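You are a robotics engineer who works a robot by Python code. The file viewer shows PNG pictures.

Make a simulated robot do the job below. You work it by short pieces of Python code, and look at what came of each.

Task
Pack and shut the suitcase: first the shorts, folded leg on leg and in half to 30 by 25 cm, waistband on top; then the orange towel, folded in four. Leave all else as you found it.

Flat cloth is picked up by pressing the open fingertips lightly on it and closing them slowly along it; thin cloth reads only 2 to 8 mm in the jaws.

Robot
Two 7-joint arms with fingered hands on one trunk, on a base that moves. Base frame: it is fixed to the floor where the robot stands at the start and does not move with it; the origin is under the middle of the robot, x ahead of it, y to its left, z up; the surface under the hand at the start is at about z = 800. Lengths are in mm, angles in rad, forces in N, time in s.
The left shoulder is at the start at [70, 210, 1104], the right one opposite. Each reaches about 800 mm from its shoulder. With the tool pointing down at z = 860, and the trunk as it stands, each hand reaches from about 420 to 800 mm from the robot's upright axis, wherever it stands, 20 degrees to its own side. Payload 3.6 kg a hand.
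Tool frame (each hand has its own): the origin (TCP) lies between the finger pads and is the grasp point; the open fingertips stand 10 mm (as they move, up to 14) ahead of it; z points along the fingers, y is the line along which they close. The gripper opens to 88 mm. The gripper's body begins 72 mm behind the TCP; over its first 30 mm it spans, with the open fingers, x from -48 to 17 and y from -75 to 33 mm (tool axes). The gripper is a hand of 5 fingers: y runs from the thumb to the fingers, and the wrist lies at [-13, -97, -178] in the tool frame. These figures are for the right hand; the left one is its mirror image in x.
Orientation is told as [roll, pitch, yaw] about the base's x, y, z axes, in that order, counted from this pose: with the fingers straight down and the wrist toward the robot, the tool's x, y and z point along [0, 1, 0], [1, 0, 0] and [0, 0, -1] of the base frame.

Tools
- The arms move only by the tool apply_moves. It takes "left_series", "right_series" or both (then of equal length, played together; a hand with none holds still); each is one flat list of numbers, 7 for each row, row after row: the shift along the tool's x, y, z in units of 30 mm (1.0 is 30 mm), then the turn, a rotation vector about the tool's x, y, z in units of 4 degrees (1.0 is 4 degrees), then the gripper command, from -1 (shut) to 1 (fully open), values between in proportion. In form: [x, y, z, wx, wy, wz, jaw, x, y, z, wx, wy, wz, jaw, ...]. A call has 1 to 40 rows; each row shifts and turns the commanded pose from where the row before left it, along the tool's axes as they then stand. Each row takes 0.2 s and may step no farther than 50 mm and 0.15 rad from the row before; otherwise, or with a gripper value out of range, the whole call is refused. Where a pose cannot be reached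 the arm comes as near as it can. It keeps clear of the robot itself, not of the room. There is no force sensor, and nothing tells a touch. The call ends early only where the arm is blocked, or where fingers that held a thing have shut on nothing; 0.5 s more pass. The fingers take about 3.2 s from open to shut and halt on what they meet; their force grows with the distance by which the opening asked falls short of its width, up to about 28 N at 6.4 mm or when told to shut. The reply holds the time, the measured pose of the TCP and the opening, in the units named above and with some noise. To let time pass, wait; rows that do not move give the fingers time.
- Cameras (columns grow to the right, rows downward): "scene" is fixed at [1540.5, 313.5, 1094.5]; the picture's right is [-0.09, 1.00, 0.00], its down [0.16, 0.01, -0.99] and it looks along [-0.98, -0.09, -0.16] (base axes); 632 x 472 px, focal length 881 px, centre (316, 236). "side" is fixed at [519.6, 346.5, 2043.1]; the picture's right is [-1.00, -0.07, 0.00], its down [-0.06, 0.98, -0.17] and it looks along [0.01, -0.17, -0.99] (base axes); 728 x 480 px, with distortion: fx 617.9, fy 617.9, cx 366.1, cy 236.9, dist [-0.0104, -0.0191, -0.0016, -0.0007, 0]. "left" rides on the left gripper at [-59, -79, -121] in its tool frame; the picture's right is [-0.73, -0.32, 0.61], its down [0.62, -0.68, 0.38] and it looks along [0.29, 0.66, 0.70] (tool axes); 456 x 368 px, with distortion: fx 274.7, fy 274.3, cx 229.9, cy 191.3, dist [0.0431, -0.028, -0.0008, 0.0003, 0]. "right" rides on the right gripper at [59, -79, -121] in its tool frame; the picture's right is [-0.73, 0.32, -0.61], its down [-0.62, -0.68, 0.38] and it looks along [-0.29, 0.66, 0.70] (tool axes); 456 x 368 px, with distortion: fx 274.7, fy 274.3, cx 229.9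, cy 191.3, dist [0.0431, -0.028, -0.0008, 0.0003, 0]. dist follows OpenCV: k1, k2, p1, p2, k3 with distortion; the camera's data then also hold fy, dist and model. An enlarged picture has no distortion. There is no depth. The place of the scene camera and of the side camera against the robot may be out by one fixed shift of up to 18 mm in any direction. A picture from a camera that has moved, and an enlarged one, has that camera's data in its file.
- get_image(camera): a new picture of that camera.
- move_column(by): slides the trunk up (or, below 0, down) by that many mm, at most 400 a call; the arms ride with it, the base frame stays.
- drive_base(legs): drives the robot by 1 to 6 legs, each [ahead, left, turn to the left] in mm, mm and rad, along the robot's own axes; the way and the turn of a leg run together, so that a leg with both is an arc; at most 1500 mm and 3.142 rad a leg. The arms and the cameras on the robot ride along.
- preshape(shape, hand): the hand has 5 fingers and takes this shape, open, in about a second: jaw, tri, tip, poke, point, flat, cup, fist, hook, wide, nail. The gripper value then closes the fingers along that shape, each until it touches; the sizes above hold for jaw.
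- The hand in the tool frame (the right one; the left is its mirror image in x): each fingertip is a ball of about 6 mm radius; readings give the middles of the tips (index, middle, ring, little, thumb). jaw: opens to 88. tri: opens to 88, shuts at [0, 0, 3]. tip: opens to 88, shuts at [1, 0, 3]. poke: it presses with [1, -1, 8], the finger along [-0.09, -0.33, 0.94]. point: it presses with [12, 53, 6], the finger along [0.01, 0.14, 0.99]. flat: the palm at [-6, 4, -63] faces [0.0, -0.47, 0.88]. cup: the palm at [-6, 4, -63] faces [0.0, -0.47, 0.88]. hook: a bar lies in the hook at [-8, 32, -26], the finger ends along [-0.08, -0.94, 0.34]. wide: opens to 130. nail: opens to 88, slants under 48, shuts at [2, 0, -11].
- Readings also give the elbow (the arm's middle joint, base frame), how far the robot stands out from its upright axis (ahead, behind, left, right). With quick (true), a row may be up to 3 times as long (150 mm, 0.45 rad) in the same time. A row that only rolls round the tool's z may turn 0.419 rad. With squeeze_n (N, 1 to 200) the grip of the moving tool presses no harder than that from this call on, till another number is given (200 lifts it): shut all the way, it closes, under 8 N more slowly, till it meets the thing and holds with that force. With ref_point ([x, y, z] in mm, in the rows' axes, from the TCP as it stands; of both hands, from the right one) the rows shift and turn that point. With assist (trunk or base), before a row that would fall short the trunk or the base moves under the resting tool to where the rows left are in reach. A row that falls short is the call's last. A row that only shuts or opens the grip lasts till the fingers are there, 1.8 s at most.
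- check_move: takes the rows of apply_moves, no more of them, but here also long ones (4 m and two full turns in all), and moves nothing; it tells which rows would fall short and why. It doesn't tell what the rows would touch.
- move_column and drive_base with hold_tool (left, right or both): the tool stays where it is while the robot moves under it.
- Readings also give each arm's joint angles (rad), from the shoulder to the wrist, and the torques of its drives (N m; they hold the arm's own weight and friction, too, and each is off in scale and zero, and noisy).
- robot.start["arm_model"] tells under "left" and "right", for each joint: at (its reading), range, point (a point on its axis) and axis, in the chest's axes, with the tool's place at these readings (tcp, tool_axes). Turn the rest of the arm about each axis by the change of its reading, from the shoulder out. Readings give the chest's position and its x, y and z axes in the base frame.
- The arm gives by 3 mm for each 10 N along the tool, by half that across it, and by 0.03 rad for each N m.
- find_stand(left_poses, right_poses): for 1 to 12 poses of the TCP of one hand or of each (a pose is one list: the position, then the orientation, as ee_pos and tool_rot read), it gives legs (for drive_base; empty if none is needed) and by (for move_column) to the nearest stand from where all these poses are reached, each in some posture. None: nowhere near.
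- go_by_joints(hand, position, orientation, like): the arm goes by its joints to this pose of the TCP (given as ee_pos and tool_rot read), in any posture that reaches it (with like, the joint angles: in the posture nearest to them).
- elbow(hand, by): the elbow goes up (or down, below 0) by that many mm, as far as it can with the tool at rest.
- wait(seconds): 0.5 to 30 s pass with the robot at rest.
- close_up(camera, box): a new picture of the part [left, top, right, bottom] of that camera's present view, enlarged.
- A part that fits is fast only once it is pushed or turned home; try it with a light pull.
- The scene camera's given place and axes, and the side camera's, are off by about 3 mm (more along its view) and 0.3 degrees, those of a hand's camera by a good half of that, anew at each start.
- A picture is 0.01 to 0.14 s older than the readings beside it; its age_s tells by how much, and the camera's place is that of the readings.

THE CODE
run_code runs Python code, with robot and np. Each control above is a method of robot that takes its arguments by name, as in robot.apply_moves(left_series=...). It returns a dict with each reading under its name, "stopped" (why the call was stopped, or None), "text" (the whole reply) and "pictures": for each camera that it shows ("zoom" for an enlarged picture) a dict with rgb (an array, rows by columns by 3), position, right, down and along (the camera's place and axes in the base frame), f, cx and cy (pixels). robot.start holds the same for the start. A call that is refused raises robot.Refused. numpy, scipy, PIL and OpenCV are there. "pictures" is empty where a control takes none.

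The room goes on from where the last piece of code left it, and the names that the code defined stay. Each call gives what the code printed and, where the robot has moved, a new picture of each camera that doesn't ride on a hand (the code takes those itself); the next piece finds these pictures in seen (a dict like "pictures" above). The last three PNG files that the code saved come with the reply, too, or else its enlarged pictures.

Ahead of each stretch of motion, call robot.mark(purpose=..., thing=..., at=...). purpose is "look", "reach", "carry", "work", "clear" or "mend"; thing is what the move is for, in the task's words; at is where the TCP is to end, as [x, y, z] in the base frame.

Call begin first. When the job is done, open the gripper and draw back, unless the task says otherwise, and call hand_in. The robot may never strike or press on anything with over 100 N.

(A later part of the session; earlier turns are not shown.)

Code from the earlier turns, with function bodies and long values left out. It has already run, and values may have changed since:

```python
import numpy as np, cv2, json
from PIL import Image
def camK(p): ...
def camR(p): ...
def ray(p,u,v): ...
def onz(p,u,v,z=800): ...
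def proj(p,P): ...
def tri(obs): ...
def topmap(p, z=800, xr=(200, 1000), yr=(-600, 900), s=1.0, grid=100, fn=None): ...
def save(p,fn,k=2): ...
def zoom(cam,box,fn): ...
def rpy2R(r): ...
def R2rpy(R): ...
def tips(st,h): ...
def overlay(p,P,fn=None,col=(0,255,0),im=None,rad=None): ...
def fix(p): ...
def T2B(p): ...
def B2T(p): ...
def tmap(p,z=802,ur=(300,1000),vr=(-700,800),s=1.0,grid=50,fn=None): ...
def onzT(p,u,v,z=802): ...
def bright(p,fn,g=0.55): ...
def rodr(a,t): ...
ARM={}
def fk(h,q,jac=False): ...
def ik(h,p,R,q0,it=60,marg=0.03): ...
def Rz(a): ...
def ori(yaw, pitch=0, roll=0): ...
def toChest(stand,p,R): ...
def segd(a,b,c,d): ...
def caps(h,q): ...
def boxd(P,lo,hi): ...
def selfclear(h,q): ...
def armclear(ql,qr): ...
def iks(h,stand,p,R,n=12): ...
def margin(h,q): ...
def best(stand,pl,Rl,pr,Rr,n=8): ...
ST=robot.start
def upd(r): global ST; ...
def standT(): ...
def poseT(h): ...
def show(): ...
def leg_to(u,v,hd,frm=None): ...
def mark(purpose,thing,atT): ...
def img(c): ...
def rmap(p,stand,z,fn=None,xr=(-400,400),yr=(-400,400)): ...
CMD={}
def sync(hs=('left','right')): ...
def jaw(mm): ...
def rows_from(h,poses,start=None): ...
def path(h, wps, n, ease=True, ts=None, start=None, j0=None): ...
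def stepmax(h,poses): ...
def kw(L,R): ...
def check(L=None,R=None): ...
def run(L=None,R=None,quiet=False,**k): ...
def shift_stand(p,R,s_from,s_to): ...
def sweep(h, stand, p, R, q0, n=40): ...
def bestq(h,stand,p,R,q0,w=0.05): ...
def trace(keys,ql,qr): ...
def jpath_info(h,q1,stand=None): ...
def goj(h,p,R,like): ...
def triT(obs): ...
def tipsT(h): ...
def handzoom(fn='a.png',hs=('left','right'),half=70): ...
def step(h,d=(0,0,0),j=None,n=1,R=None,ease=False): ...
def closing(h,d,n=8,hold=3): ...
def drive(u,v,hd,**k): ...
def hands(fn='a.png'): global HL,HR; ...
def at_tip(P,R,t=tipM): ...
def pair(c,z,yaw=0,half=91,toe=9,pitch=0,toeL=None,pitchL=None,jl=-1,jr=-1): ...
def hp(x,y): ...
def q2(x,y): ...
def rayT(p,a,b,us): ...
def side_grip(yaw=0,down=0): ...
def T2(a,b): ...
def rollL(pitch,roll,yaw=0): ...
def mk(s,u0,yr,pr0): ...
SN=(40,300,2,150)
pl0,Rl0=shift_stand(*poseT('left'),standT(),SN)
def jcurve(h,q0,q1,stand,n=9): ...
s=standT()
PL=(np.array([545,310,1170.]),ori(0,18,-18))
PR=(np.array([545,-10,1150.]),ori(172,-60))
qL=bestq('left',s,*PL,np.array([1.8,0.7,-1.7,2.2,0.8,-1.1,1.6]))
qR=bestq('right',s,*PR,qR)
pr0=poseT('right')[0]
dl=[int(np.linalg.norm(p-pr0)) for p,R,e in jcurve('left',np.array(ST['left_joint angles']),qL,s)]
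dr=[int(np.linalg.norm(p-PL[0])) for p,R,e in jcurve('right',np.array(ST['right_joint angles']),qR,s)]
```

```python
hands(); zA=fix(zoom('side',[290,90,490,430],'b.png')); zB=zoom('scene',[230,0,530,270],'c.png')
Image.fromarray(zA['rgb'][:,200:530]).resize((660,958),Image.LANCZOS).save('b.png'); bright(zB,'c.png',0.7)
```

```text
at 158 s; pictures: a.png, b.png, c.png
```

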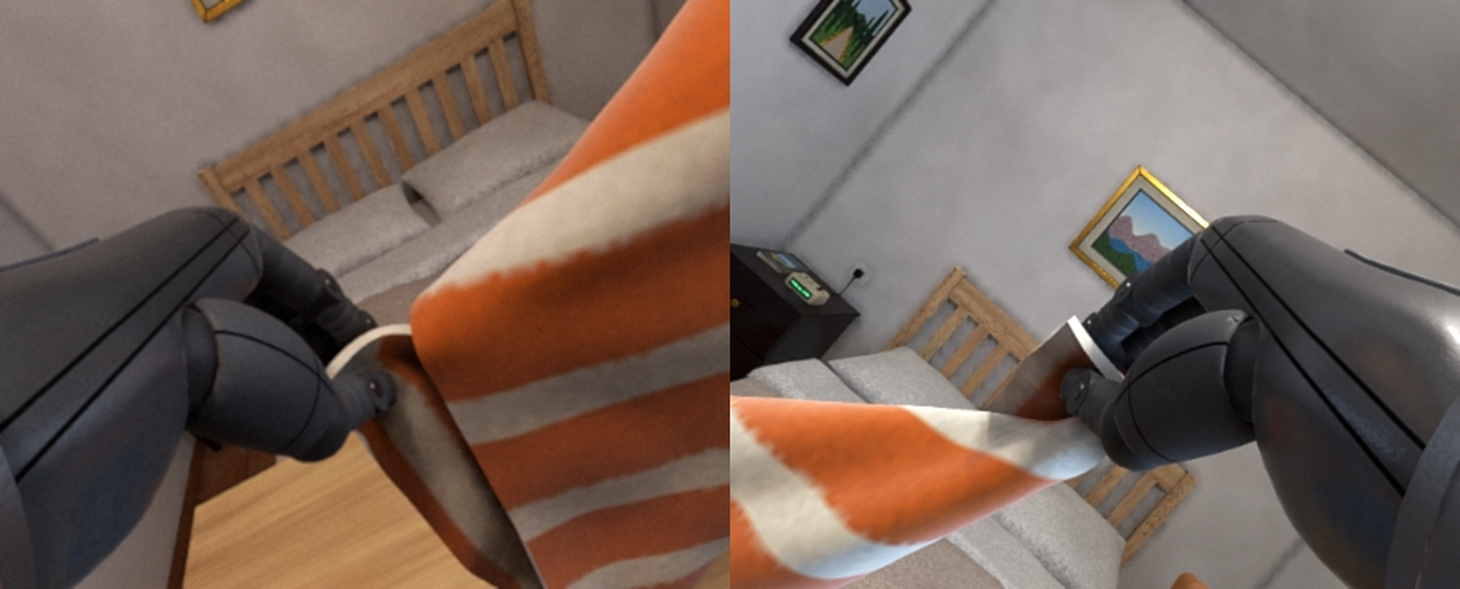

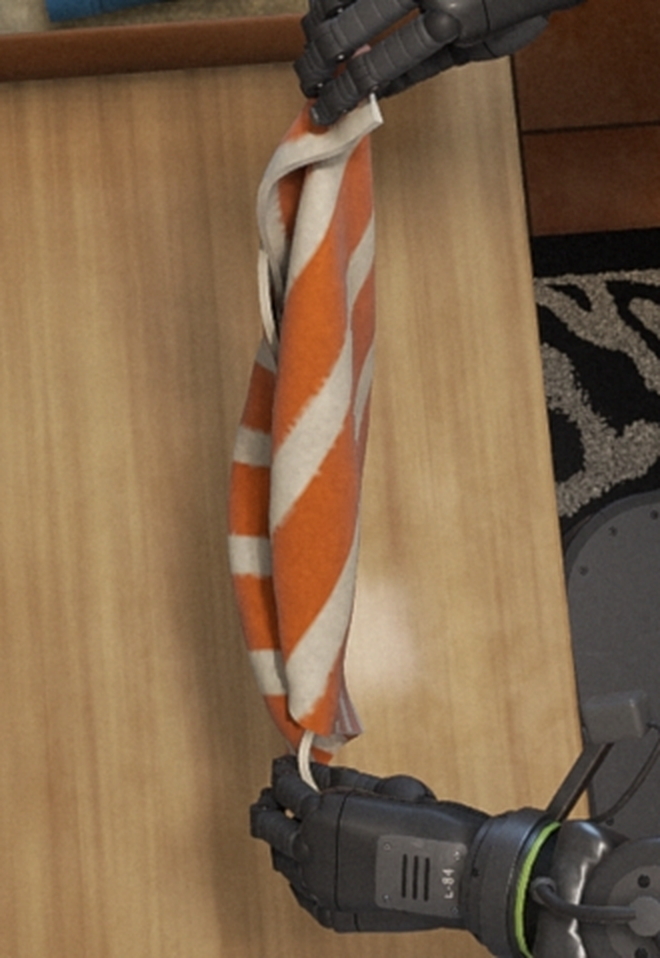

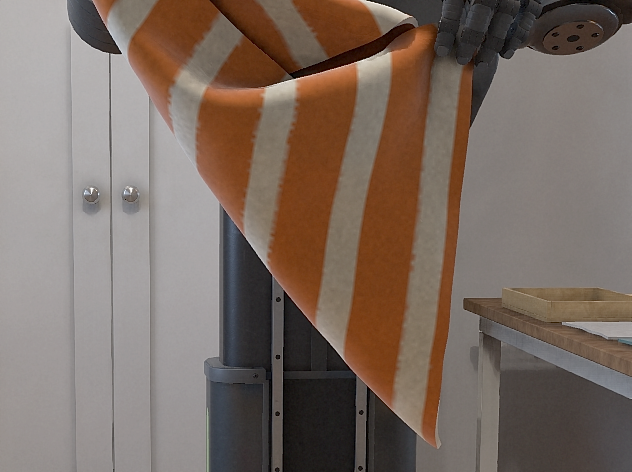

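```python
def spinR(zdir,a):
    # tool z along zdir; a=0: fingers up/forward (usual), a=180: thumb on top; the little finger's side goes over the top
    z=np.array(zdir,float); z/=np.linalg.norm(z); x=np.cross([0,0,1.],z); x/=np.linalg.norm(x); y=np.cross(z,x)
    R=np.array([x,y,z]).T
    return R@Rz(np.radians(-a))
print(np.round(spinR([.7,0,-.7],0)-ori(0,45),2).max(), np.round(-spinR([.7,0,-.7],90)[:,0],2))
for zend in ([.86,-.12,-.5],[.8,0,-.6],[.9,0,-.4]):
  for pend in ([545,-10,1150],[570,-60,1120]):
    Rw=[([520,5,1300],spinR([.7,.15,-.7],30),-1),([535,-10,1210],spinR([.75,.05,-.66],100),-1),(pend,spinR(zend,175),-1)]
    Rp=path('right',Rw,26,ts=[0.3,0.62,1])
    t=robot.check_move(right_series=rows_from('right',Rp))['text']; print(zend,pend,np.round(stepmax('right',Rp),2),t.split('\n')[0][:260])
```

```text
0.0 [ 0.71 -0.    0.71]
[0.86, -0.12, -0.5] [545, -10, 1150] [15.49  0.17] every row is in reach
[0.86, -0.12, -0.5] [570, -60, 1120] [14.69  0.17] every row is in reach
[0.8, 0, -0.6] [545, -10, 1150] [15.49  0.17] every row is in reach
[0.8, 0, -0.6] [570, -60, 1120] [14.69  0.17] every row is in reach
[0.9, 0, -0.4] [545, -10, 1150] [15.49  0.17] every row is in reach
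[0.9, 0, -0.4] [570, -60, 1120] [14.69  0.17] every row is in reach
at 158 s; pictures: scene, side
```

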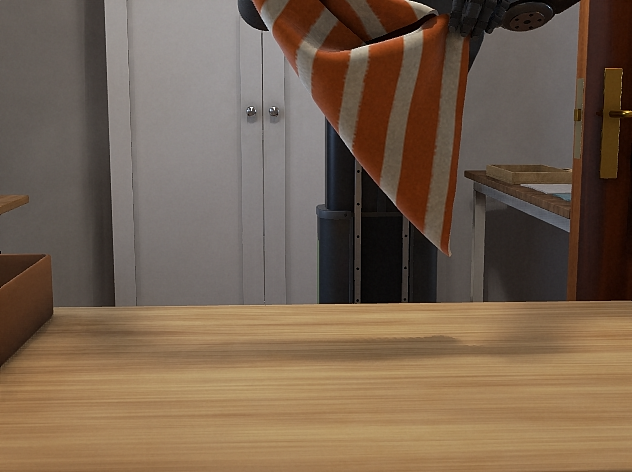

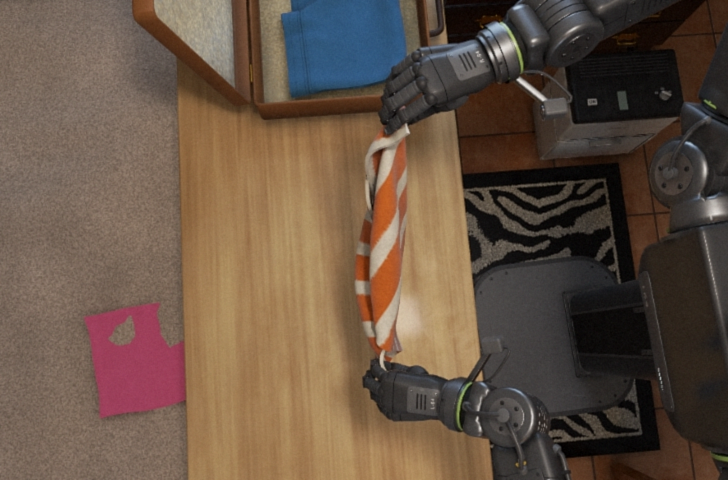

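```python
sync()
ZR=[.82,0,-.57]
Rw=[([520,10,1305],spinR([.7,.15,-.7],35),-1),([535,0,1220],spinR([.75,.05,-.66],100),-1),([545,-8,1140],spinR(ZR,175),-1)]
Rp=path('right',Rw,30,ts=[0.28,0.6,1])
Lp=path('left',[([545,350,1170],ori(0,18,-15),-1),([545,408,1150],ori(0,18,-10),-1)],30,ts=[0.5,1])
print([int(np.linalg.norm(a[0]-b[0])) for a,b in zip(Lp,Rp)][::3])
extraL=[(np.array(p,float),R,-1) for p,R in (([630,412,1040],ori(0,18,-8)),([745,412,960],ori(0,22,-8)),([660,412,900],ori(0,30,-8)),([595,412,830],ori(0,38,-5)))]
extraR=[(np.array(p,float),spinR(ZR,178),-1) for p in ([630,-8,1040],[745,-8,960],[660,-8,900],[595,-8,830])]
print(np.round(stepmax('right',Rp),3)); c=robot.check_move(**kw(Lp+extraL,Rp+extraR)); print(c['text'][:600])
```

```text
[341, 343, 345, 348, 351, 358, 370, 385, 399, 410]
[12.081  0.138]
every row is in reach
left fingertips at the last pose, as now bent (base frame): [[544.0, 488.0, 834.0], [542.0, 501.0, 834.0], [534.0, 515.0, 830.0], [527.0, 528.0, 839.0], [533.0, 490.0, 831.0]]
right fingertips at the last pose, as now bent (base frame): [[587.0, 69.0, 816.0], [588.0, 82.0, 818.0], [587.0, 97.0, 828.0], [576.0, 107.0, 833.0], [588.0, 71.0, 829.0]]
at 158 s; pictures: scene, side
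```

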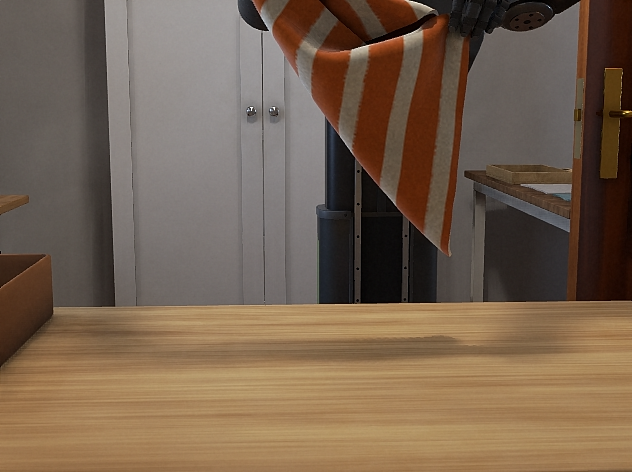

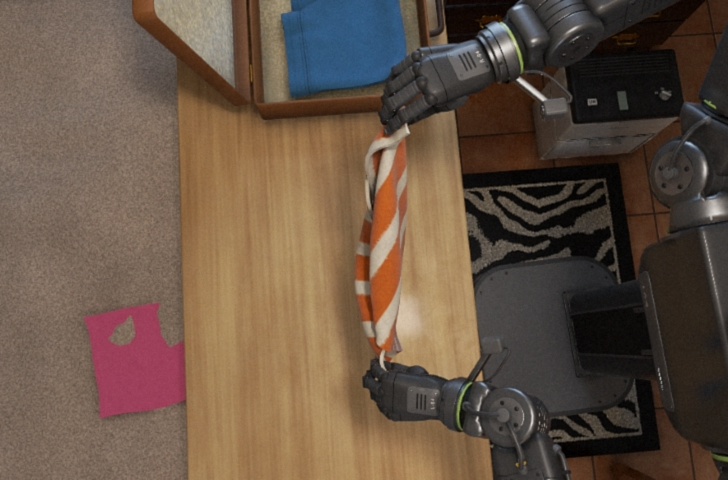

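```python
mark('work','orange towel',[545,200,1145])
run(Lp,Rp); hands()
```

```text
left off [-0.4  0.4  0.4] [ 0.4  0.  -0.3]
right off [-0.3  0.4  0. ] [-0.2 -0.1 -0.1]
t 164.4 stand [ 33.4 297.4   2.8 149.3] stopped None
left [ 544.6  408.4 1150.4] rpy [ -9.6 -18.   -0.4] open 3.8 q [ 2.12  0.76 -2.07  2.26  0.76 -1.05  1.81] el [ 299.  715. 1365.]
right [ 544.7   -7.6 1140. ] rpy [ -6.8  55.  171.5] open 4.2 q [ 1.94  1.31 -1.77  2.07  1.53 -1.4  -2.27] el [ 229. -191. 1286.]
at 165 s; pictures: scene, side, a.png
```

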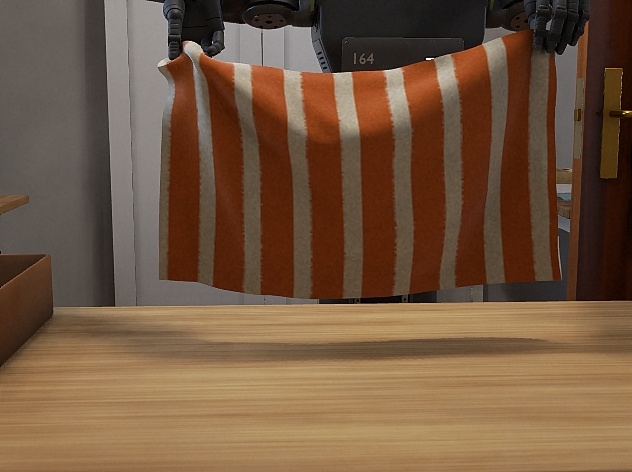

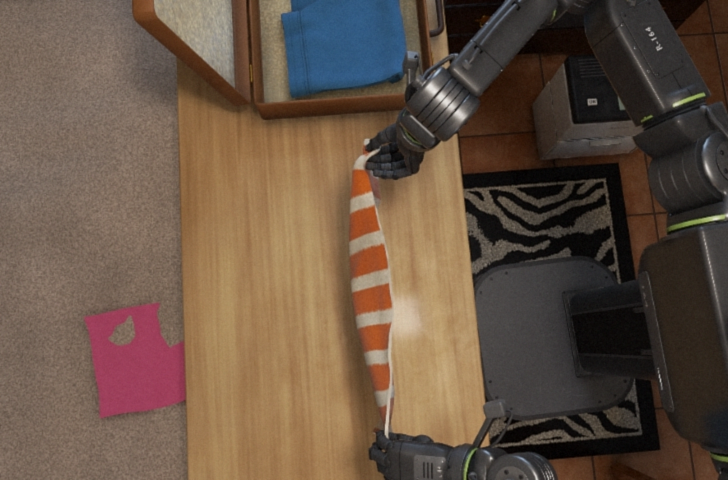

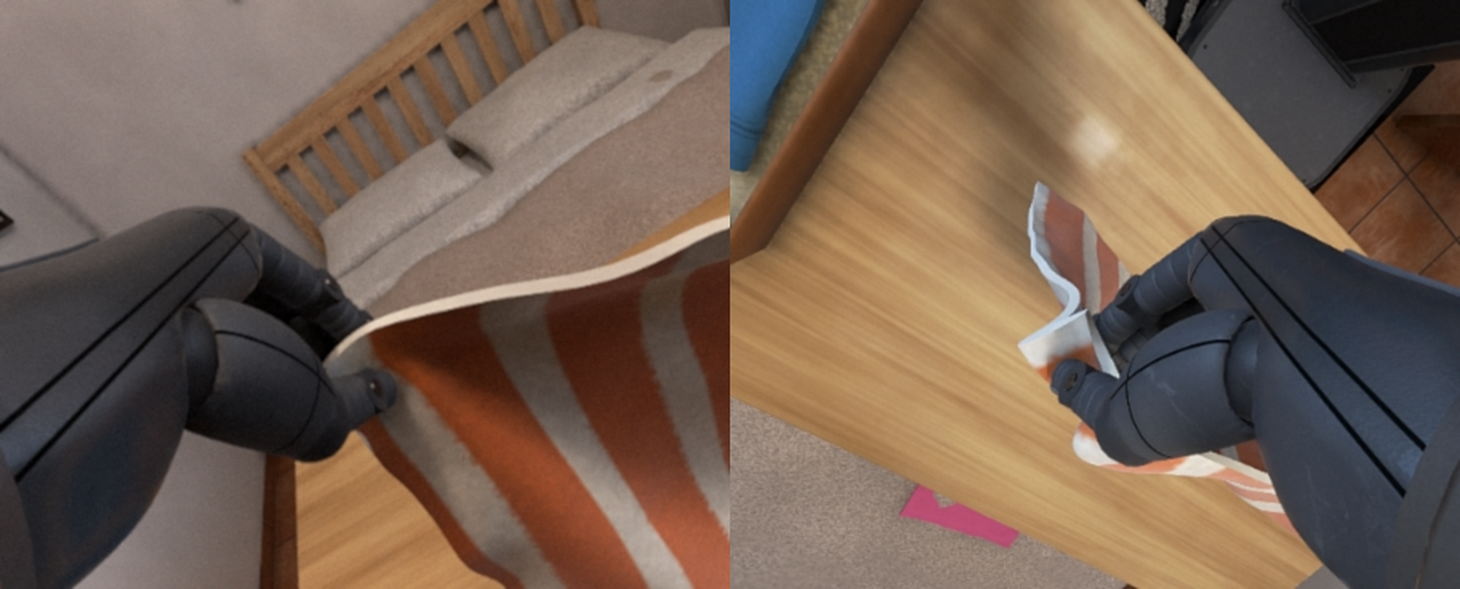

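```python
VL,VR=418,-17
def tw(u,z,pl=18,zr=ZR,dl=0,dr=0,ul=0,ur=0): return ([u+ul,VL+dl,z],ori(0,pl,-6),-1),([u+ur,VR+dr,z-4],spinR(zr,178),-1)
W=[tw(548,1095,15),tw(590,1066,15),tw(660,1035,15),tw(728,965,15,[.76,0,-.65])]
mark('work','orange towel',[728,200,965])
Lp=path('left',[w[0] for w in W],14); Rp=path('right',[w[1] for w in W],14)
c=check(Lp,Rp)
if 'fall short' not in c['text']:
    run(Lp,Rp); hands(); tmap(img('side'),803,(400,850),(-100,530),1.8,25,'b.png')
```

```text
left 14 max step [26.707  0.029]
right 14 max step [25.711  0.024]
every row is in reach
left fingertips at the last pose, as now bent (base frame): [[676.0, 511.0, 965.0], [673.0, 525.0, 965.0], [664.0, 538.0, 963.0], [662.0, 552.0, 973.0], [664.0, 514.0, 966.0]]
right fingertips at the last pose, as now bent (base frame): [[718.0, 79.0, 948.0], [720.0, 91.0, 954.0], [720.0, 106.0, 959.0], [709.0, 117.0, 965.0], [721.0, 77.0, 961.0]]
left off [0.  0.3 0.8] [ 0.3  0.1 -0. ]
right off [ 0.2  0.9 -0.5] [0.2 0.  0. ]
t 168.1 stand [ 33.4 297.4   2.8 149.8] stopped None
left [728.  418.3 965.8] rpy [ -5.7 -14.9  -0.1] open 3.8 q [ 1.61  0.36 -2.15  1.28  0.63 -0.59  1.68] el [ 387.  613. 1248.]
right [728.2 -16.1 960.5] rpy [ -2.6  49.4 176.8] open 4.2 q [ 1.5   0.68 -1.85  0.97  1.66 -1.06 -2.78] el [ 376.  -66. 1228.]
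at 169 s; pictures: scene, side, a.png, b.png
```

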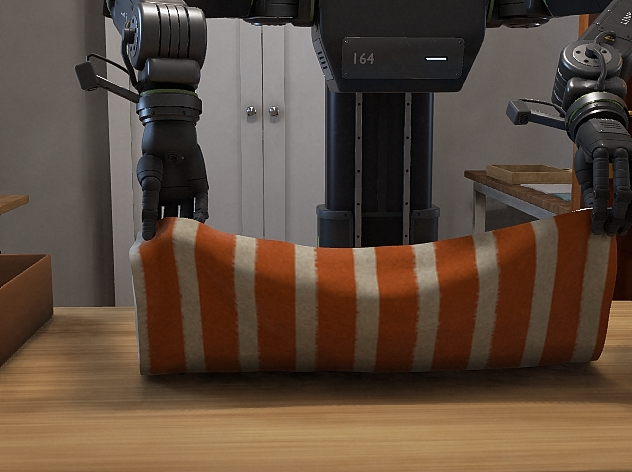

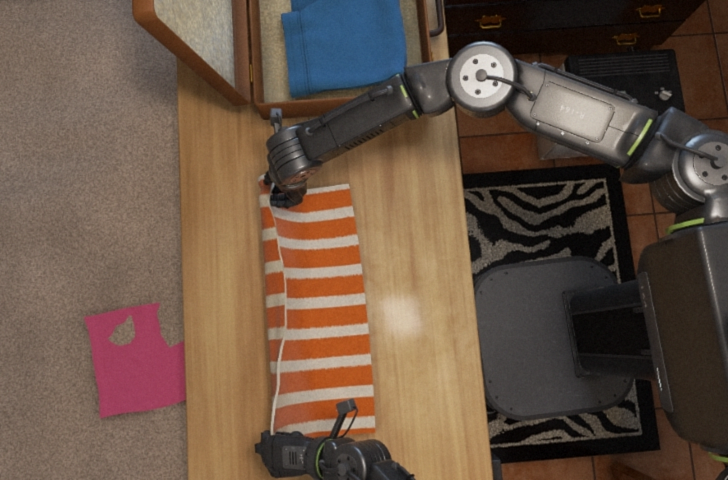

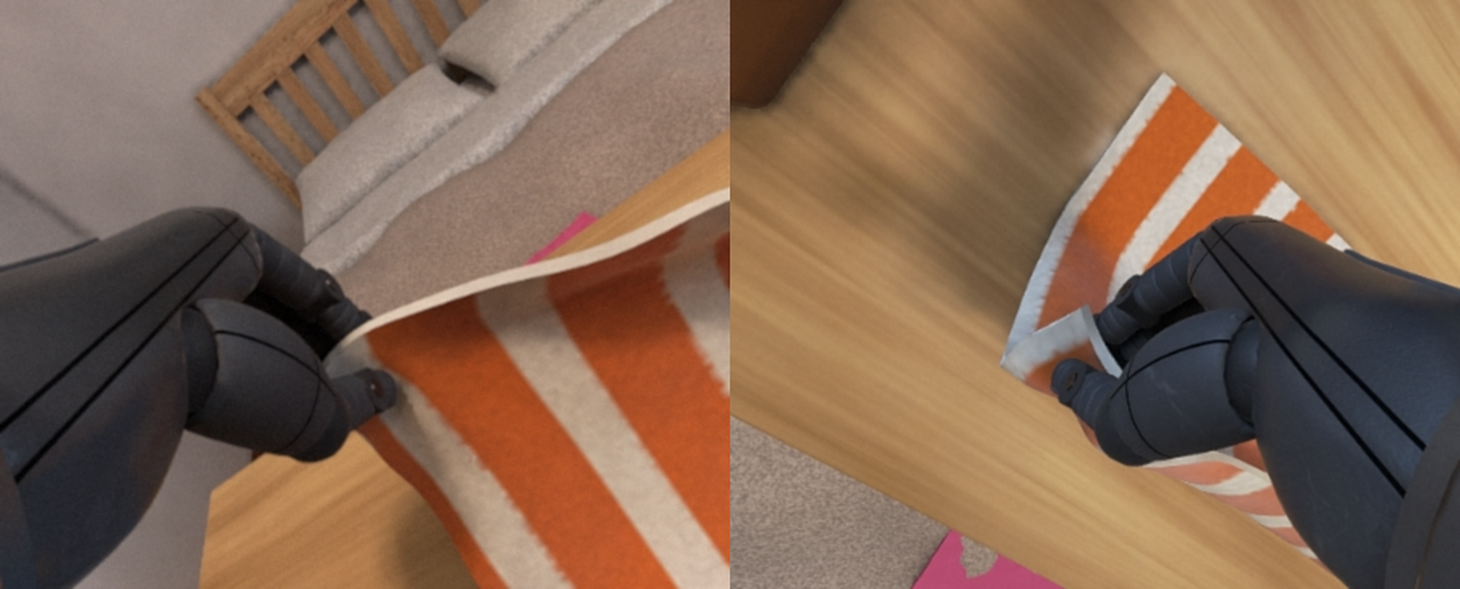

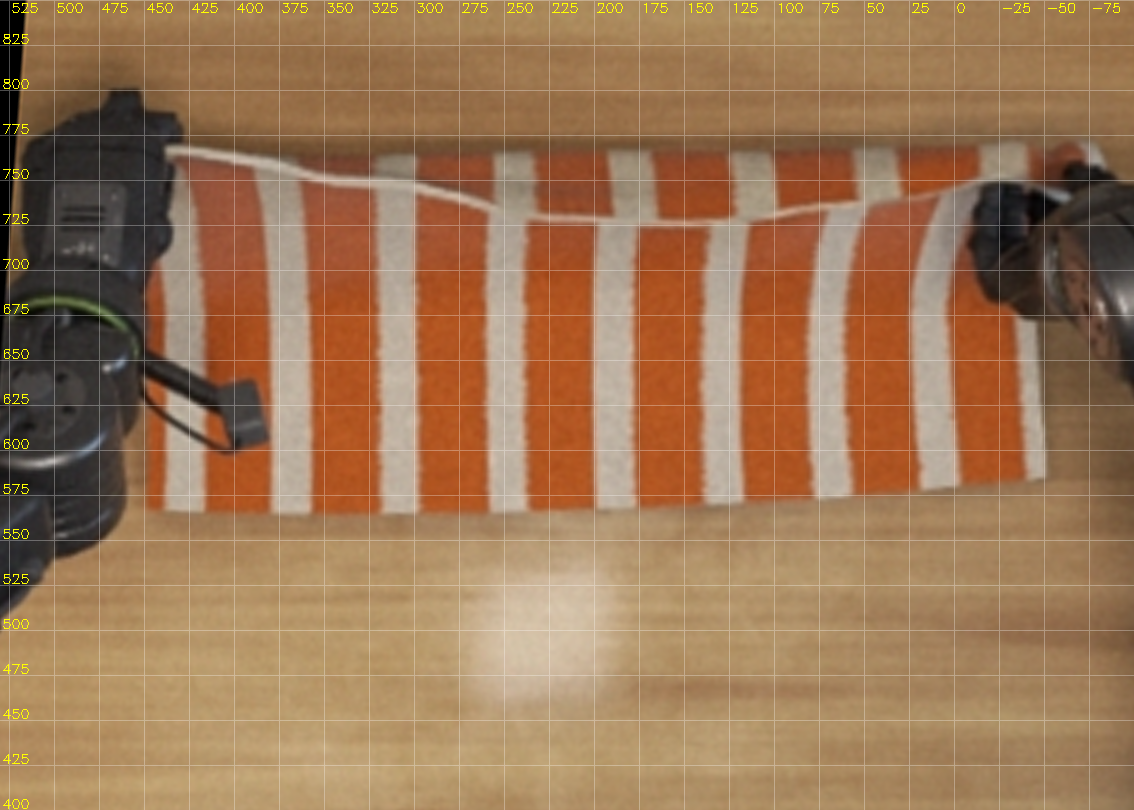

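```python
mark('work','orange towel',[602,200,830])
Z2=[.68,0,-.73]
Lw=[([690,424,935],ori(0,22,-6),-1),([632,428,880],ori(0,32,-4),-1),([592,430,830],ori(0,40,-2),-1)]
Rw=[([698,-22,932],spinR([.74,0,-.67],178),-1),([648,-26,880],spinR(Z2,178),-1),([618,-28,834],spinR(Z2,180),-1)]
Lp=path('left',Lw,11); Rp=path('right',Rw,11,ts=[0.25,0.65,1])
c=check(Lp,Rp)
if 'fall short' not in c['text']:
    run(Lp,Rp); hands(); tmap(img('side'),808,(400,850),(-100,530),1.8,25,'b.png')
```

```text
left 11 max step [22.384  0.05 ]
right 11 max step [21.268  0.025]
every row is in reach
left fingertips at the last pose, as now bent (base frame): [[539.0, 505.0, 835.0], [536.0, 519.0, 835.0], [528.0, 532.0, 832.0], [521.0, 545.0, 841.0], [527.0, 508.0, 831.0]]
right fingertips at the last pose, as now bent (base frame): [[609.0, 52.0, 822.0], [612.0, 65.0, 827.0], [612.0, 80.0, 831.0], [601.0, 90.0, 838.0], [614.0, 51.0, 834.0]]
left off [-1.1  0.7  0.7] [ 0.1 -0.1 -0.4]
right off [-0.6  0.8 -0.4] [ 0.1 -0.  -0.1]
t 171.3 stand [ 33.4 297.4   2.8 149.7] stopped None
left [590.9 430.7 830.7] rpy [ -1.9 -40.1  -0.5] open 3.5 q [ 1.02  0.52 -2.04  1.53 -0.6  -1.2   2.25] el [ 321.  653. 1096.]
right [617.4 -27.2 833.6] rpy [ -0.1  43.  179.8] open 4.2 q [ 1.32  0.84 -1.95  1.27  1.5  -0.89 -2.59] el [ 338. -108. 1188.]
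at 171 s; pictures: scene, side, a.png, b.png
```

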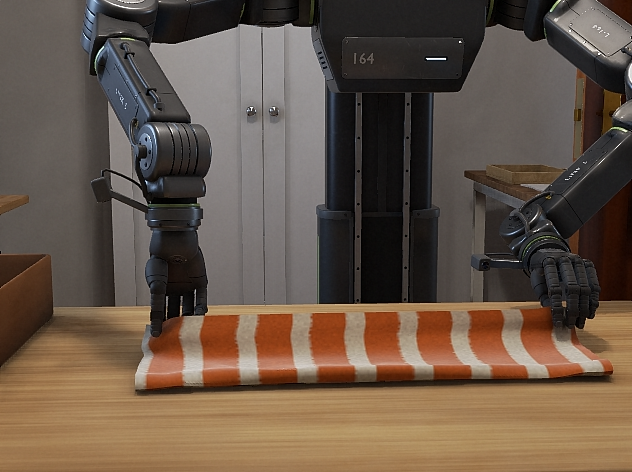

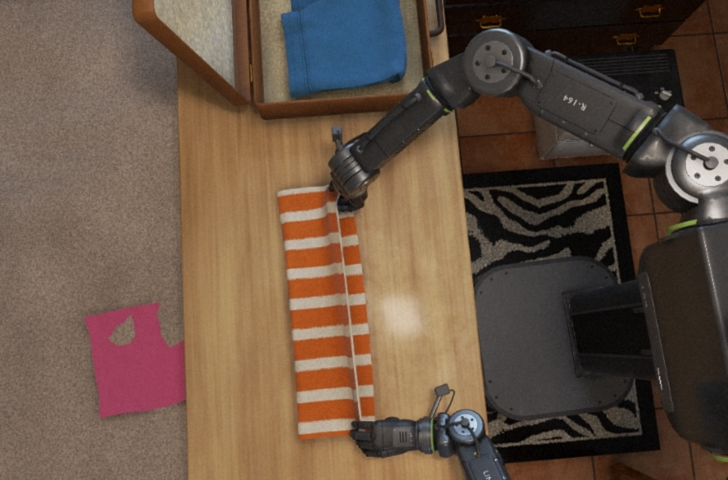

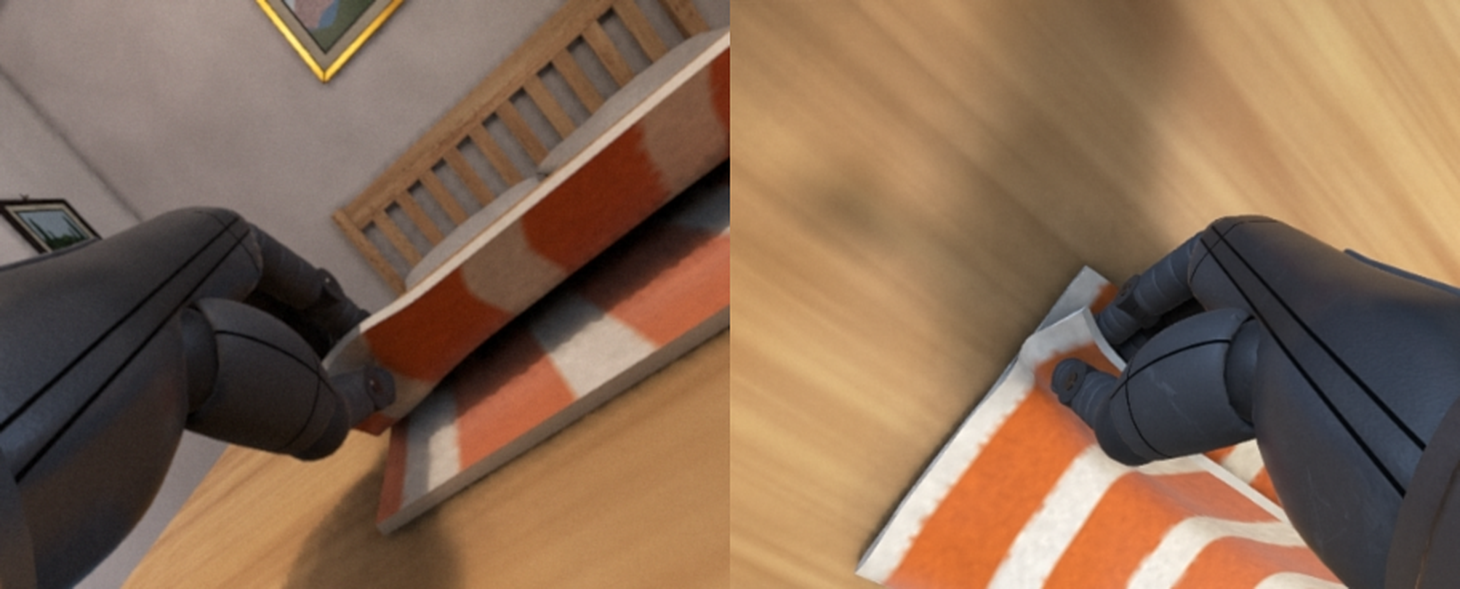

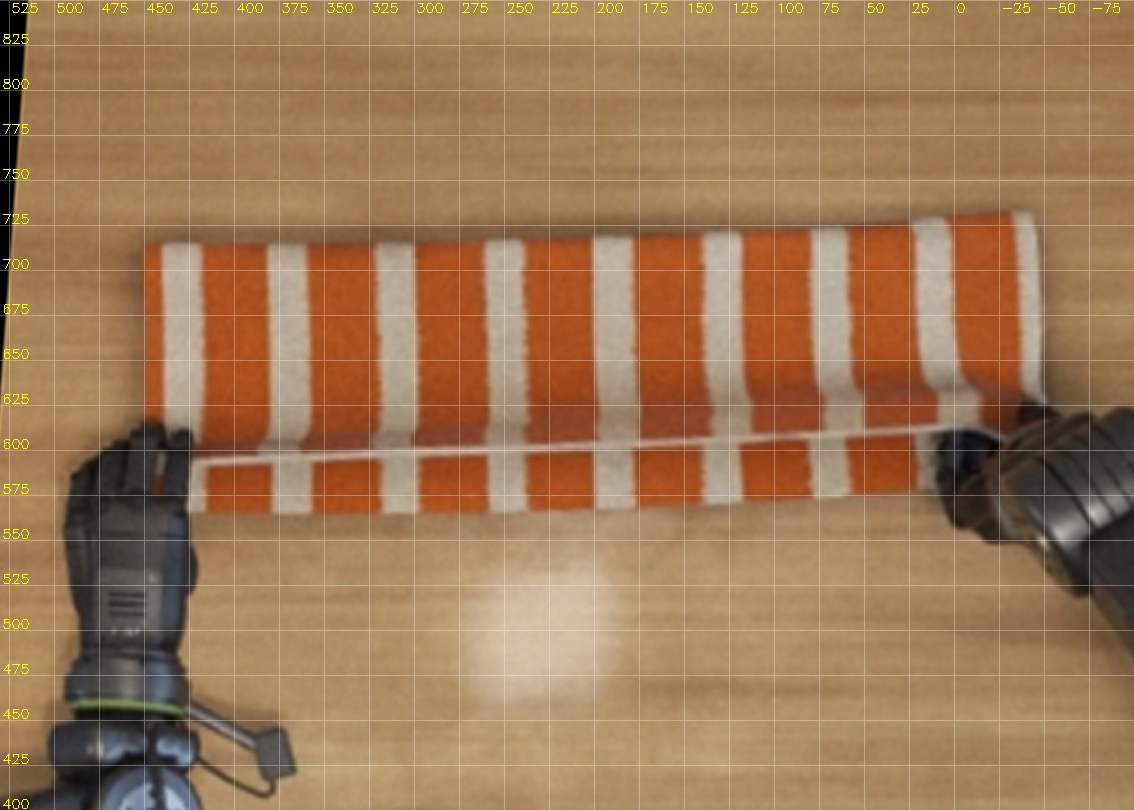

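```python
mark('clear','orange towel',[540,200,930])
pL,RLc=CMD['left']; pR,RRc=CMD['right']
Lp=path('left',[(pL+[-8,0,4],RLc,jaw(30)),(pL+[-48,8,26],RLc,jaw(45)),(pL+[-85,40,110],ori(0,25,0),jaw(70))],16,ts=[0.35,0.65,1],ease=False)
Rp=path('right',[(pR+[-8,0,6],RRc,jaw(30)),(pR+[-48,-6,30],RRc,jaw(45)),(pR+[-60,0,110],spinR([.6,0,-.8],150),jaw(70))],16,ts=[0.35,0.65,1],ease=False)
c=check(Lp,Rp)
if 'fall short' not in c['text']:
    run(Lp,Rp); zt=fix(zoom('side',[230,160,430,460],'a.png')); tmap(zt,808,(480,800),(-100,500),2,25,'b.png'); zoom('scene',[100,250,632,420],'a.png')
```

```text
left 16 max step [22.174  0.047]
right 16 max step [18.803  0.095]
every row is in reach
left fingertips at the last pose, as now bent (base frame): [[451.0, 533.0, 943.0], [447.0, 547.0, 943.0], [437.0, 560.0, 942.0], [433.0, 572.0, 952.0], [438.0, 536.0, 942.0]]
right fingertips at the last pose, as now bent (base frame): [[547.0, 51.0, 932.0], [555.0, 59.0, 940.0], [560.0, 72.0, 948.0], [556.0, 82.0, 960.0], [552.0, 44.0, 943.0]]
left off [-0.2  1.4  1.2] [ 0.3  0.1 -0.2]
right off [-0.4  0.1  0.1] [-0.1 -0.1 -0.1]
t 175.2 stand [ 33.4 297.4   2.8 149.6] stopped None
left [506.8 471.4 941.2] rpy [  0.3 -24.9  -0.3] open 68.8 q [ 1.09  0.93 -1.8   2.23 -0.18 -1.27  1.73] el [ 265.  750. 1153.]
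right [557.6 -27.9 944.1] rpy [-20.5  31.4 144.1] open 68.5 q [ 1.51  1.18 -1.86  1.64  1.79 -1.03 -2.32] el [ 268. -173. 1236.]
at 175 s; pictures: scene, side, b.png, a.png
```

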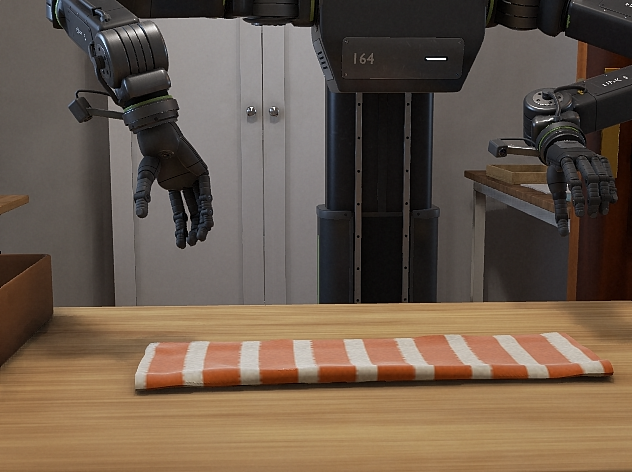

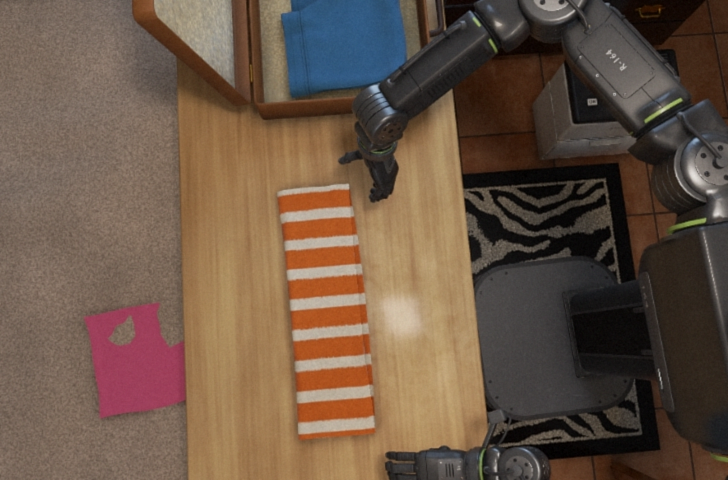

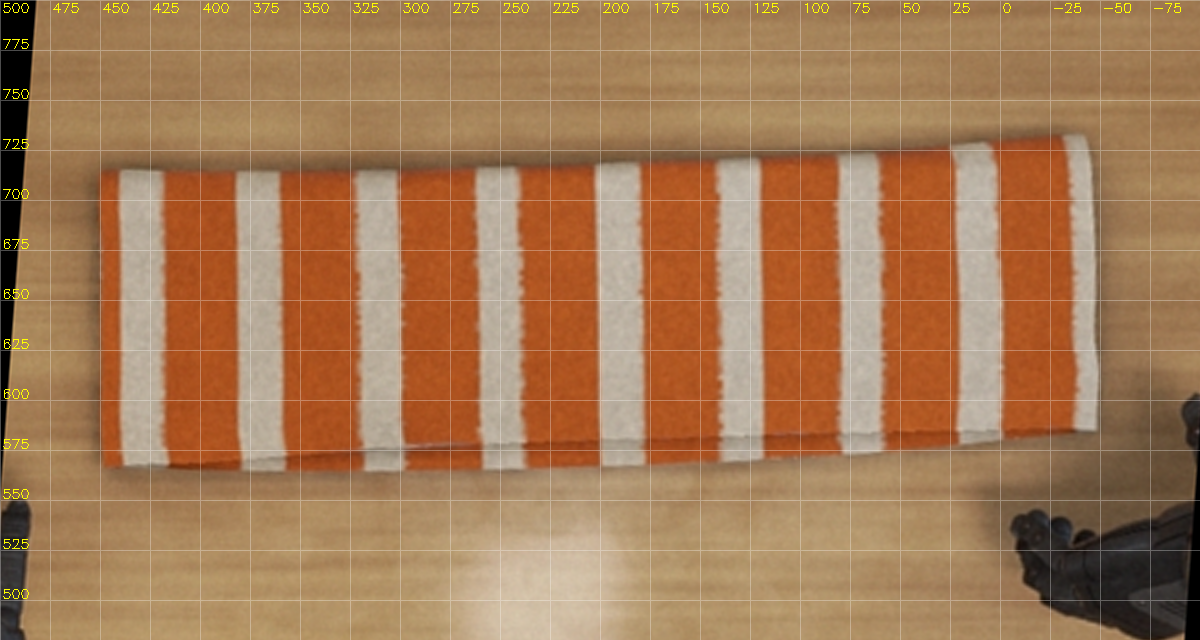

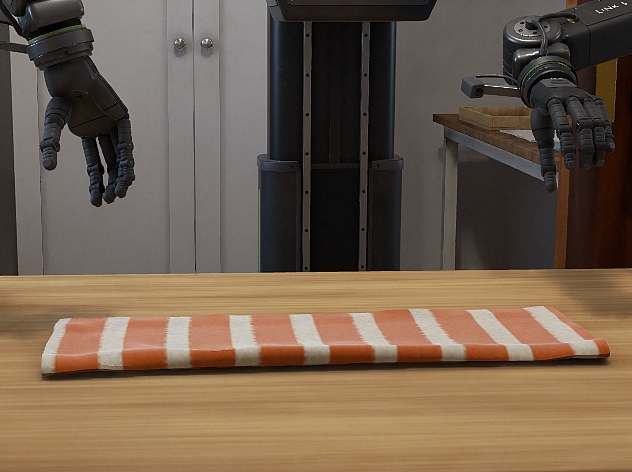

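```python
for dz in (150,90):
    SP=(108,280,0,dz); SC=(108,-28,0,dz); dv=308
    keys=[('pick',SP,None,([643,206,810],ori(92,1))),('lift',SP,None,([610,190,1060],ori(91,10))),('go',SP,None,([565,190,1070],ori(90,15))),
      ('rim',SC,None,([565,-200,1070],ori(90,15))),('in',SC,None,([565,-340,1020],ori(90,15))),('in2',SC,None,([565,-430,940],ori(90,15))),('end',SC,None,([565,-480,880],ori(90,20)))]
    trace(keys,None,np.array([1.3,0.8,-1.6,1.3,1.8,-0.9,-1.3]))
```

```text
pick R[ 1.1  0.4 -1.6  1.   2.  -0.9 -1.3] m0.55 c202 
lift R[ 1.5  0.8 -1.6  1.7  2.2 -0.9 -1. ] m0.48 c261 
go R[ 1.5  1.  -1.6  1.9  2.2 -0.8 -0.9] m0.59 c238 
rim R[ 1.6  1.1 -1.7  1.8  2.4 -0.9 -1.2] m0.47 c267 
in R[ 1.7  1.2 -2.   1.5  2.6 -1.2 -1.7] m0.24 c309 
in2 R[ 1.5  1.1 -2.1  1.1  2.8 -1.3 -2.1] m0.07 c300 
end R X 
pick R[ 1.2  0.5 -1.6  1.2  1.9 -0.9 -1.2] m0.52 c223 
lift R[ 1.7  0.8 -1.7  1.7  2.3 -1.  -1. ] m0.45 c260 
go R[ 1.8  0.9 -1.7  1.9  2.3 -0.9 -0.9] m0.51 c238 
rim R[ 1.8  1.1 -1.8  1.8  2.5 -1.  -1.1] m0.39 c267 
in R[ 2.   1.2 -2.3  1.6  2.7 -1.2 -1.6] m0.19 c309 
in2 R[ 1.8  1.2 -2.3  1.2  2.8 -1.4 -2. ] m0.04 c306 
end R X
at 175 s; pictures: none, as the robot has not moved
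```

```python
for SP in ((108,105,0,100),(108,120,0,150),(108,80,0,100)):
    print(SP)
    keys=[('pick',SP,None,([643,201,810],ori(92,1))),('lift',SP,None,([625,170,1040],ori(70,0))),('go',SP,None,([600,50,1075],ori(0,0))),('go2',SP,None,([575,-70,1075],ori(-60,0))),
      ('rim',SP,None,([565,-200,1065],ori(-90,0))),('in',SP,None,([565,-340,1020],ori(-90,-10))),('in2',SP,None,([565,-430,940],ori(-90,-20))),('end',SP,None,([565,-485,880],ori(-90,-30)))]
    trace(keys,None,np.array([1.3,0.3,-1.6,1.0,1.8,-0.9,-1.3]))
```

```text
(108, 105, 0, 100)
pick R[ 1.2  0.1 -1.6  0.9  1.9 -0.8 -1. ] m0.45 c169 
lift R[ 1.6  0.4 -1.6  1.6  1.6 -1.  -0. ] m0.46 c221 
go R[ 2.2  0.4 -2.2  2.1  1.3 -1.1  1.7] m0.35 c169 
go2 R[ 2.5  0.3 -2.5  2.1  1.7 -1.3  2.4] m0.08 c165 
rim R X 
in R X 
in2 R[ 2.1  1.3 -2.4  1.5  1.4 -1.3  1.8] m0.12 c316 
end R[ 1.7  1.2 -2.2  1.   1.8 -1.1  1.3] m0.31 c309 
(108, 120, 0, 150)
pick R[ 1.1  0.  -1.6  0.7  1.9 -0.8 -1.2] m0.40 c152 
lift R[ 1.5  0.4 -1.5  1.6  1.5 -0.9 -0. ] m0.49 c222 
go R[ 2.2  0.5 -2.2  2.1  1.1 -1.   1.8] m0.34 c174 
go2 R[ 2.3  0.4 -2.4  2.1  1.5 -1.3  2.5] m0.07 c176 
rim R X 
in R X 
in2 R[ 1.8  1.3 -2.3  1.4  1.4 -1.2  1.7] m0.26 c314 
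end R[ 1.4  1.1 -2.1  0.8  1.9 -1.   1.2] m0.42 c299 
(108, 80, 0, 100)
pick R[ 1.2 -0.  -1.6  0.8  1.9 -0.8 -1. ] m0.36 c160 
lift R[ 1.6  0.3 -1.6  1.5  1.6 -0.9  0. ] m0.47 c215 
go R[ 2.3  0.3 -2.2  2.   1.3 -1.   1.7] m0.37 c168 
go2 R[ 2.5  0.2 -2.5  2.   1.8 -1.3  2.4] m0.11 c162 
rim R X 
in R X 
in2 R[ 2.1  1.3 -2.5  1.6  1.4 -1.3  1.9] m0.11 c314 
end R[ 1.7  1.3 -2.3  1.2  1.7 -1.1  1.5] m0.31 c311
at 175 s; pictures: none, as the robot has not moved
```

```python
q0=np.array([1.3,0.3,-1.6,1.0,1.8,-0.9,-1.3])
for SC in ((108,-28,0,150),(108,-28,0,220)):
    print('yaw+90',SC)
    trace([('rim',SC,None,([565,-200,1065],ori(90,5))),('in',SC,None,([565,-340,1020],ori(90,0))),('in2',SC,None,([565,-430,940],ori(90,-5))),('end',SC,None,([565,-485,880],ori(90,-8)))],None,q0)
for SC in ((108,60,0,100),(108,0,0,150)):
    print('along u',SC)
    trace([('pick',SC,None,([643,201,810],ori(92,1))),('over',SC,None,([700,-250,1110],ori(20,5))),('far',SC,None,([725,-385,1090],ori(0,10))),('touch',SC,None,([725,-385,1040],ori(0,10))),('mid',SC,None,([600,-385,980],ori(0,10))),('end',SC,None,([485,-385,885],ori(0,25)))],None,q0)
```

```text
yaw+90 (108, -28, 0, 150)
rim R[ 1.7  1.1 -1.8  1.9  2.2 -1.  -1. ] m0.45 c259 
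in R[ 1.9  1.2 -2.2  1.7  2.4 -1.1 -1.5] m0.33 c303 
in2 R[ 1.7  1.2 -2.2  1.4  2.3 -1.1 -1.7] m0.30 c306 
end R[ 1.5  1.1 -2.2  1.1  2.5 -1.1 -2. ] m0.31 c298 
yaw+90 (108, -28, 0, 220)
rim R[ 1.3  1.1 -1.5  1.8  2.  -1.  -1. ] m0.45 c259 
in R[ 1.6  1.2 -2.1  1.6  2.3 -1.  -1.5] m0.42 c302 
in2 R[ 1.4  1.1 -2.1  1.2  2.4 -1.  -1.9] m0.40 c297 
end R[ 1.2  1.  -2.   0.9  2.5 -1.1 -2.1] m0.32 c280 
along u (108, 60, 0, 100)
pick R[ 1.1 -0.1 -1.6  0.7  1.9 -0.9 -1.1] m0.28 c154 
over R[ 1.8  1.1 -1.7  1.6  1.6 -1.   0.2] m0.46 c292 
far R[ 1.8  1.2 -1.7  1.4  1.4 -0.8  0.3] m0.58 c306 
touch R[ 1.7  1.2 -1.8  1.5  1.4 -0.7  0.3] m0.70 c307 
mid R[ 1.7  1.6 -1.9  1.9  1.1 -0.6  0.6] m0.59 c309 
end R[ 1.3  1.9 -2.1  2.1 -0.9 -0.4  2.3] m0.41 c261 
along u (108, 0, 0, 150)
pick R X 
over R[ 1.6  1.1 -1.5  1.7  1.3 -1.   0.4] m0.46 c279 
far R[ 1.5  1.2 -1.5  1.6  1.2 -0.8  0.6] m0.58 c302 
touch R[ 1.4  1.2 -1.6  1.6  1.1 -0.7  0.6] m0.69 c301 
mid R[ 1.3  1.5 -1.7  2.   0.7 -0.6  1. ] m0.49 c280 
end R[ 1.   1.6 -2.1  2.1 -0.9 -0.7  2.3] m0.39 c234
at 175 s; pictures: none, as the robot has not moved
```

```python
show()
ps=img('side'); pc=img('scene')
from PIL import Image
Image.fromarray(ps['rgb']).save('side.png'); Image.fromarray(pc['rgb']).save('scene.png')
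```

```text
t 175.2 stand [ 33.4 297.4   2.8 149.6] stopped None
left [506.8 471.4 941.2] rpy [  0.3 -24.9  -0.3] open 68.8 q [ 1.09  0.93 -1.8   2.23 -0.18 -1.27  1.73] el [ 265.  750. 1153.]
right [557.6 -27.9 944.1] rpy [-20.5  31.4 144.1] open 68.5 q [ 1.51  1.18 -1.86  1.64  1.79 -1.03 -2.32] el [ 268. -173. 1236.]
at 175 s; pictures: side.png, scene.png
```

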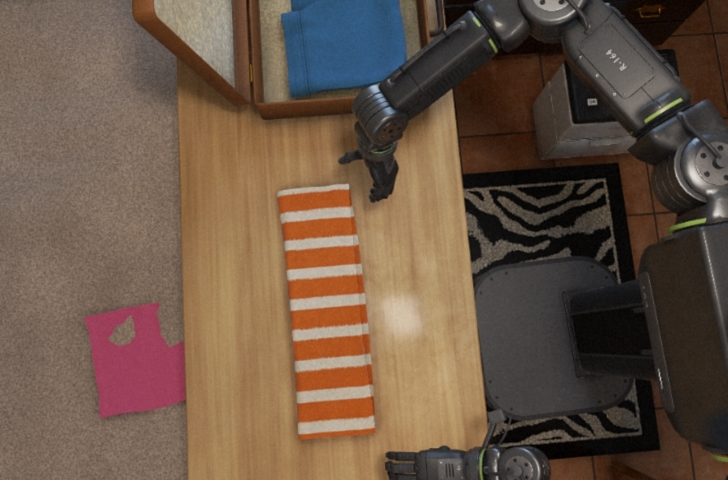

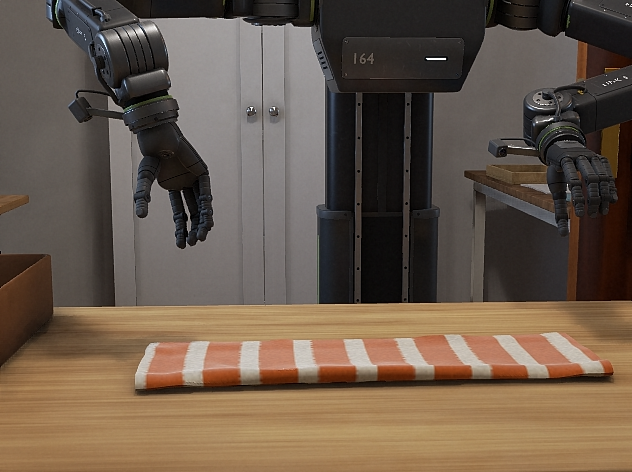

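```python
qr=np.array(ST['right_joints']) if 'right_joints' in ST else None
print([k for k in ST.keys()])
```

```text
['stopped', 'text', 't', 'left_ee_pos', 'left_tool_rot', 'left_opening', 'left_shape', 'left_fingertips', 'left_joint angles', 'left_joint torques', 'left_elbow', 'right_ee_pos', 'right_tool_rot', 'right_opening', 'right_shape', 'right_fingertips', 'right_joint angles', 'right_joint torques', 'right_elbow', "left joints allow a turn about the tool's z of", "right joints allow a turn about the tool's z of", 'trunk travel left (down, up)', 'robot x, y, heading', 'stands out', 'chest position', 'chest axes', 'pictures']
at 175 s; pictures: none, as the robot has not moved
```

```python
ql=np.array(ST['left_joint angles']); qr=np.array(ST['right_joint angles'])
for st in [(33,297,2.8,150),(33,297,2.8,100),(108,120,0,150),(108,40,0,150),(108,-28,0,150),(108,-28,0,100)]:
    print(st)
    trace([('pinch',st,None,(np.array([640,205,809.]),ori(92,1))),
           ('lift',st,None,(np.array([630,190,950.]),ori(92,1))),
           ('top',st,None,(np.array([600,100,1070.]),ori(91,3))),
           ],ql,qr)
st=(108,-28,0,150)
trace([('a',st,None,(np.array([565,-200,1065.]),ori(90,5))),('b',st,None,(np.array([565,-340,1020.]),ori(90,0))),('c',st,None,(np.array([565,-430,940.]),ori(90,-5))),('d',st,None,(np.array([565,-500,880.]),ori(90,-8))),('d0',st,None,(np.array([565,-500,880.]),ori(90,0))),('d1',st,None,(np.array([565,-500,880.]),ori(80,5)))],ql,qr)
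print(ARM['right']['rng'])
```

```text
(33, 297, 2.8, 150)
pinch R X 
lift R[ 1.5  0.5 -1.9  1.1  2.4 -1.  -1.4] m0.44 c240 
top R[ 1.9  0.8 -2.1  1.3  2.5 -1.1 -1.4] m0.31 c268 
(33, 297, 2.8, 100)
pinch R[ 1.3  0.3 -1.8  0.7  2.4 -1.  -1.6] m0.41 c207 
lift R[ 1.6  0.6 -1.9  1.1  2.4 -1.  -1.3] m0.40 c244 
top R[ 2.   0.8 -2.1  1.3  2.6 -1.2 -1.3] m0.23 c265 
(108, 120, 0, 150)
pinch R[ 1.1 -0.  -1.6  0.7  1.9 -0.8 -1.2] m0.40 c151 
lift R[ 1.3  0.3 -1.6  1.3  1.9 -0.9 -0.8] m0.56 c206 
top R[ 1.6  0.6 -1.6  1.7  2.  -0.9 -0.7] m0.48 c240 
(108, 40, 0, 150)
pinch R X 
lift R[ 1.3  0.  -1.6  1.   1.8 -0.9 -0.8] m0.40 c180 
top R[ 1.5  0.4 -1.6  1.6  1.9 -0.9 -0.5] m0.47 c224 
(108, -28, 0, 150)
pinch R X 
lift R[ 1.3 -0.3 -1.7  0.7  2.  -0.9 -0.9] m0.12 c157 
top R[ 1.6  0.2 -1.7  1.4  2.  -0.8 -0.5] m0.58 c206 
(108, -28, 0, 100)
pinch R X 
lift R[ 1.4 -0.2 -1.6  0.8  1.9 -0.9 -0.8] m0.16 c167 
top R[ 1.7  0.2 -1.6  1.4  1.9 -1.  -0.5] m0.45 c205 
a R[ 1.7  1.1 -1.9  1.9  2.2 -1.  -1. ] m0.45 c259 
b R[ 1.9  1.2 -2.2  1.7  2.4 -1.1 -1.5] m0.33 c302 
c R[ 1.7  1.2 -2.2  1.4  2.4 -1.1 -1.7] m0.31 c306 
d R[ 1.5  1.1 -2.3  1.   2.5 -1.1 -2. ] m0.29 c296 
d0 R[ 1.4  1.  -2.2  0.8  2.7 -1.3 -2.2] m0.14 c290 
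d1 R[ 1.3  1.1 -2.   0.8  2.7 -1.3 -2.1] m0.15 c295 
[[-1.15192  2.96706]
 [-0.40143  2.56563]
 [-2.56563  2.56563]
 [ 0.03491  2.51327]
 [-2.86234  2.86234]
 [-1.41372  1.41372]
 [-3.00197  3.00197]]
at 175 s; pictures: none, as the robot has not moved
```

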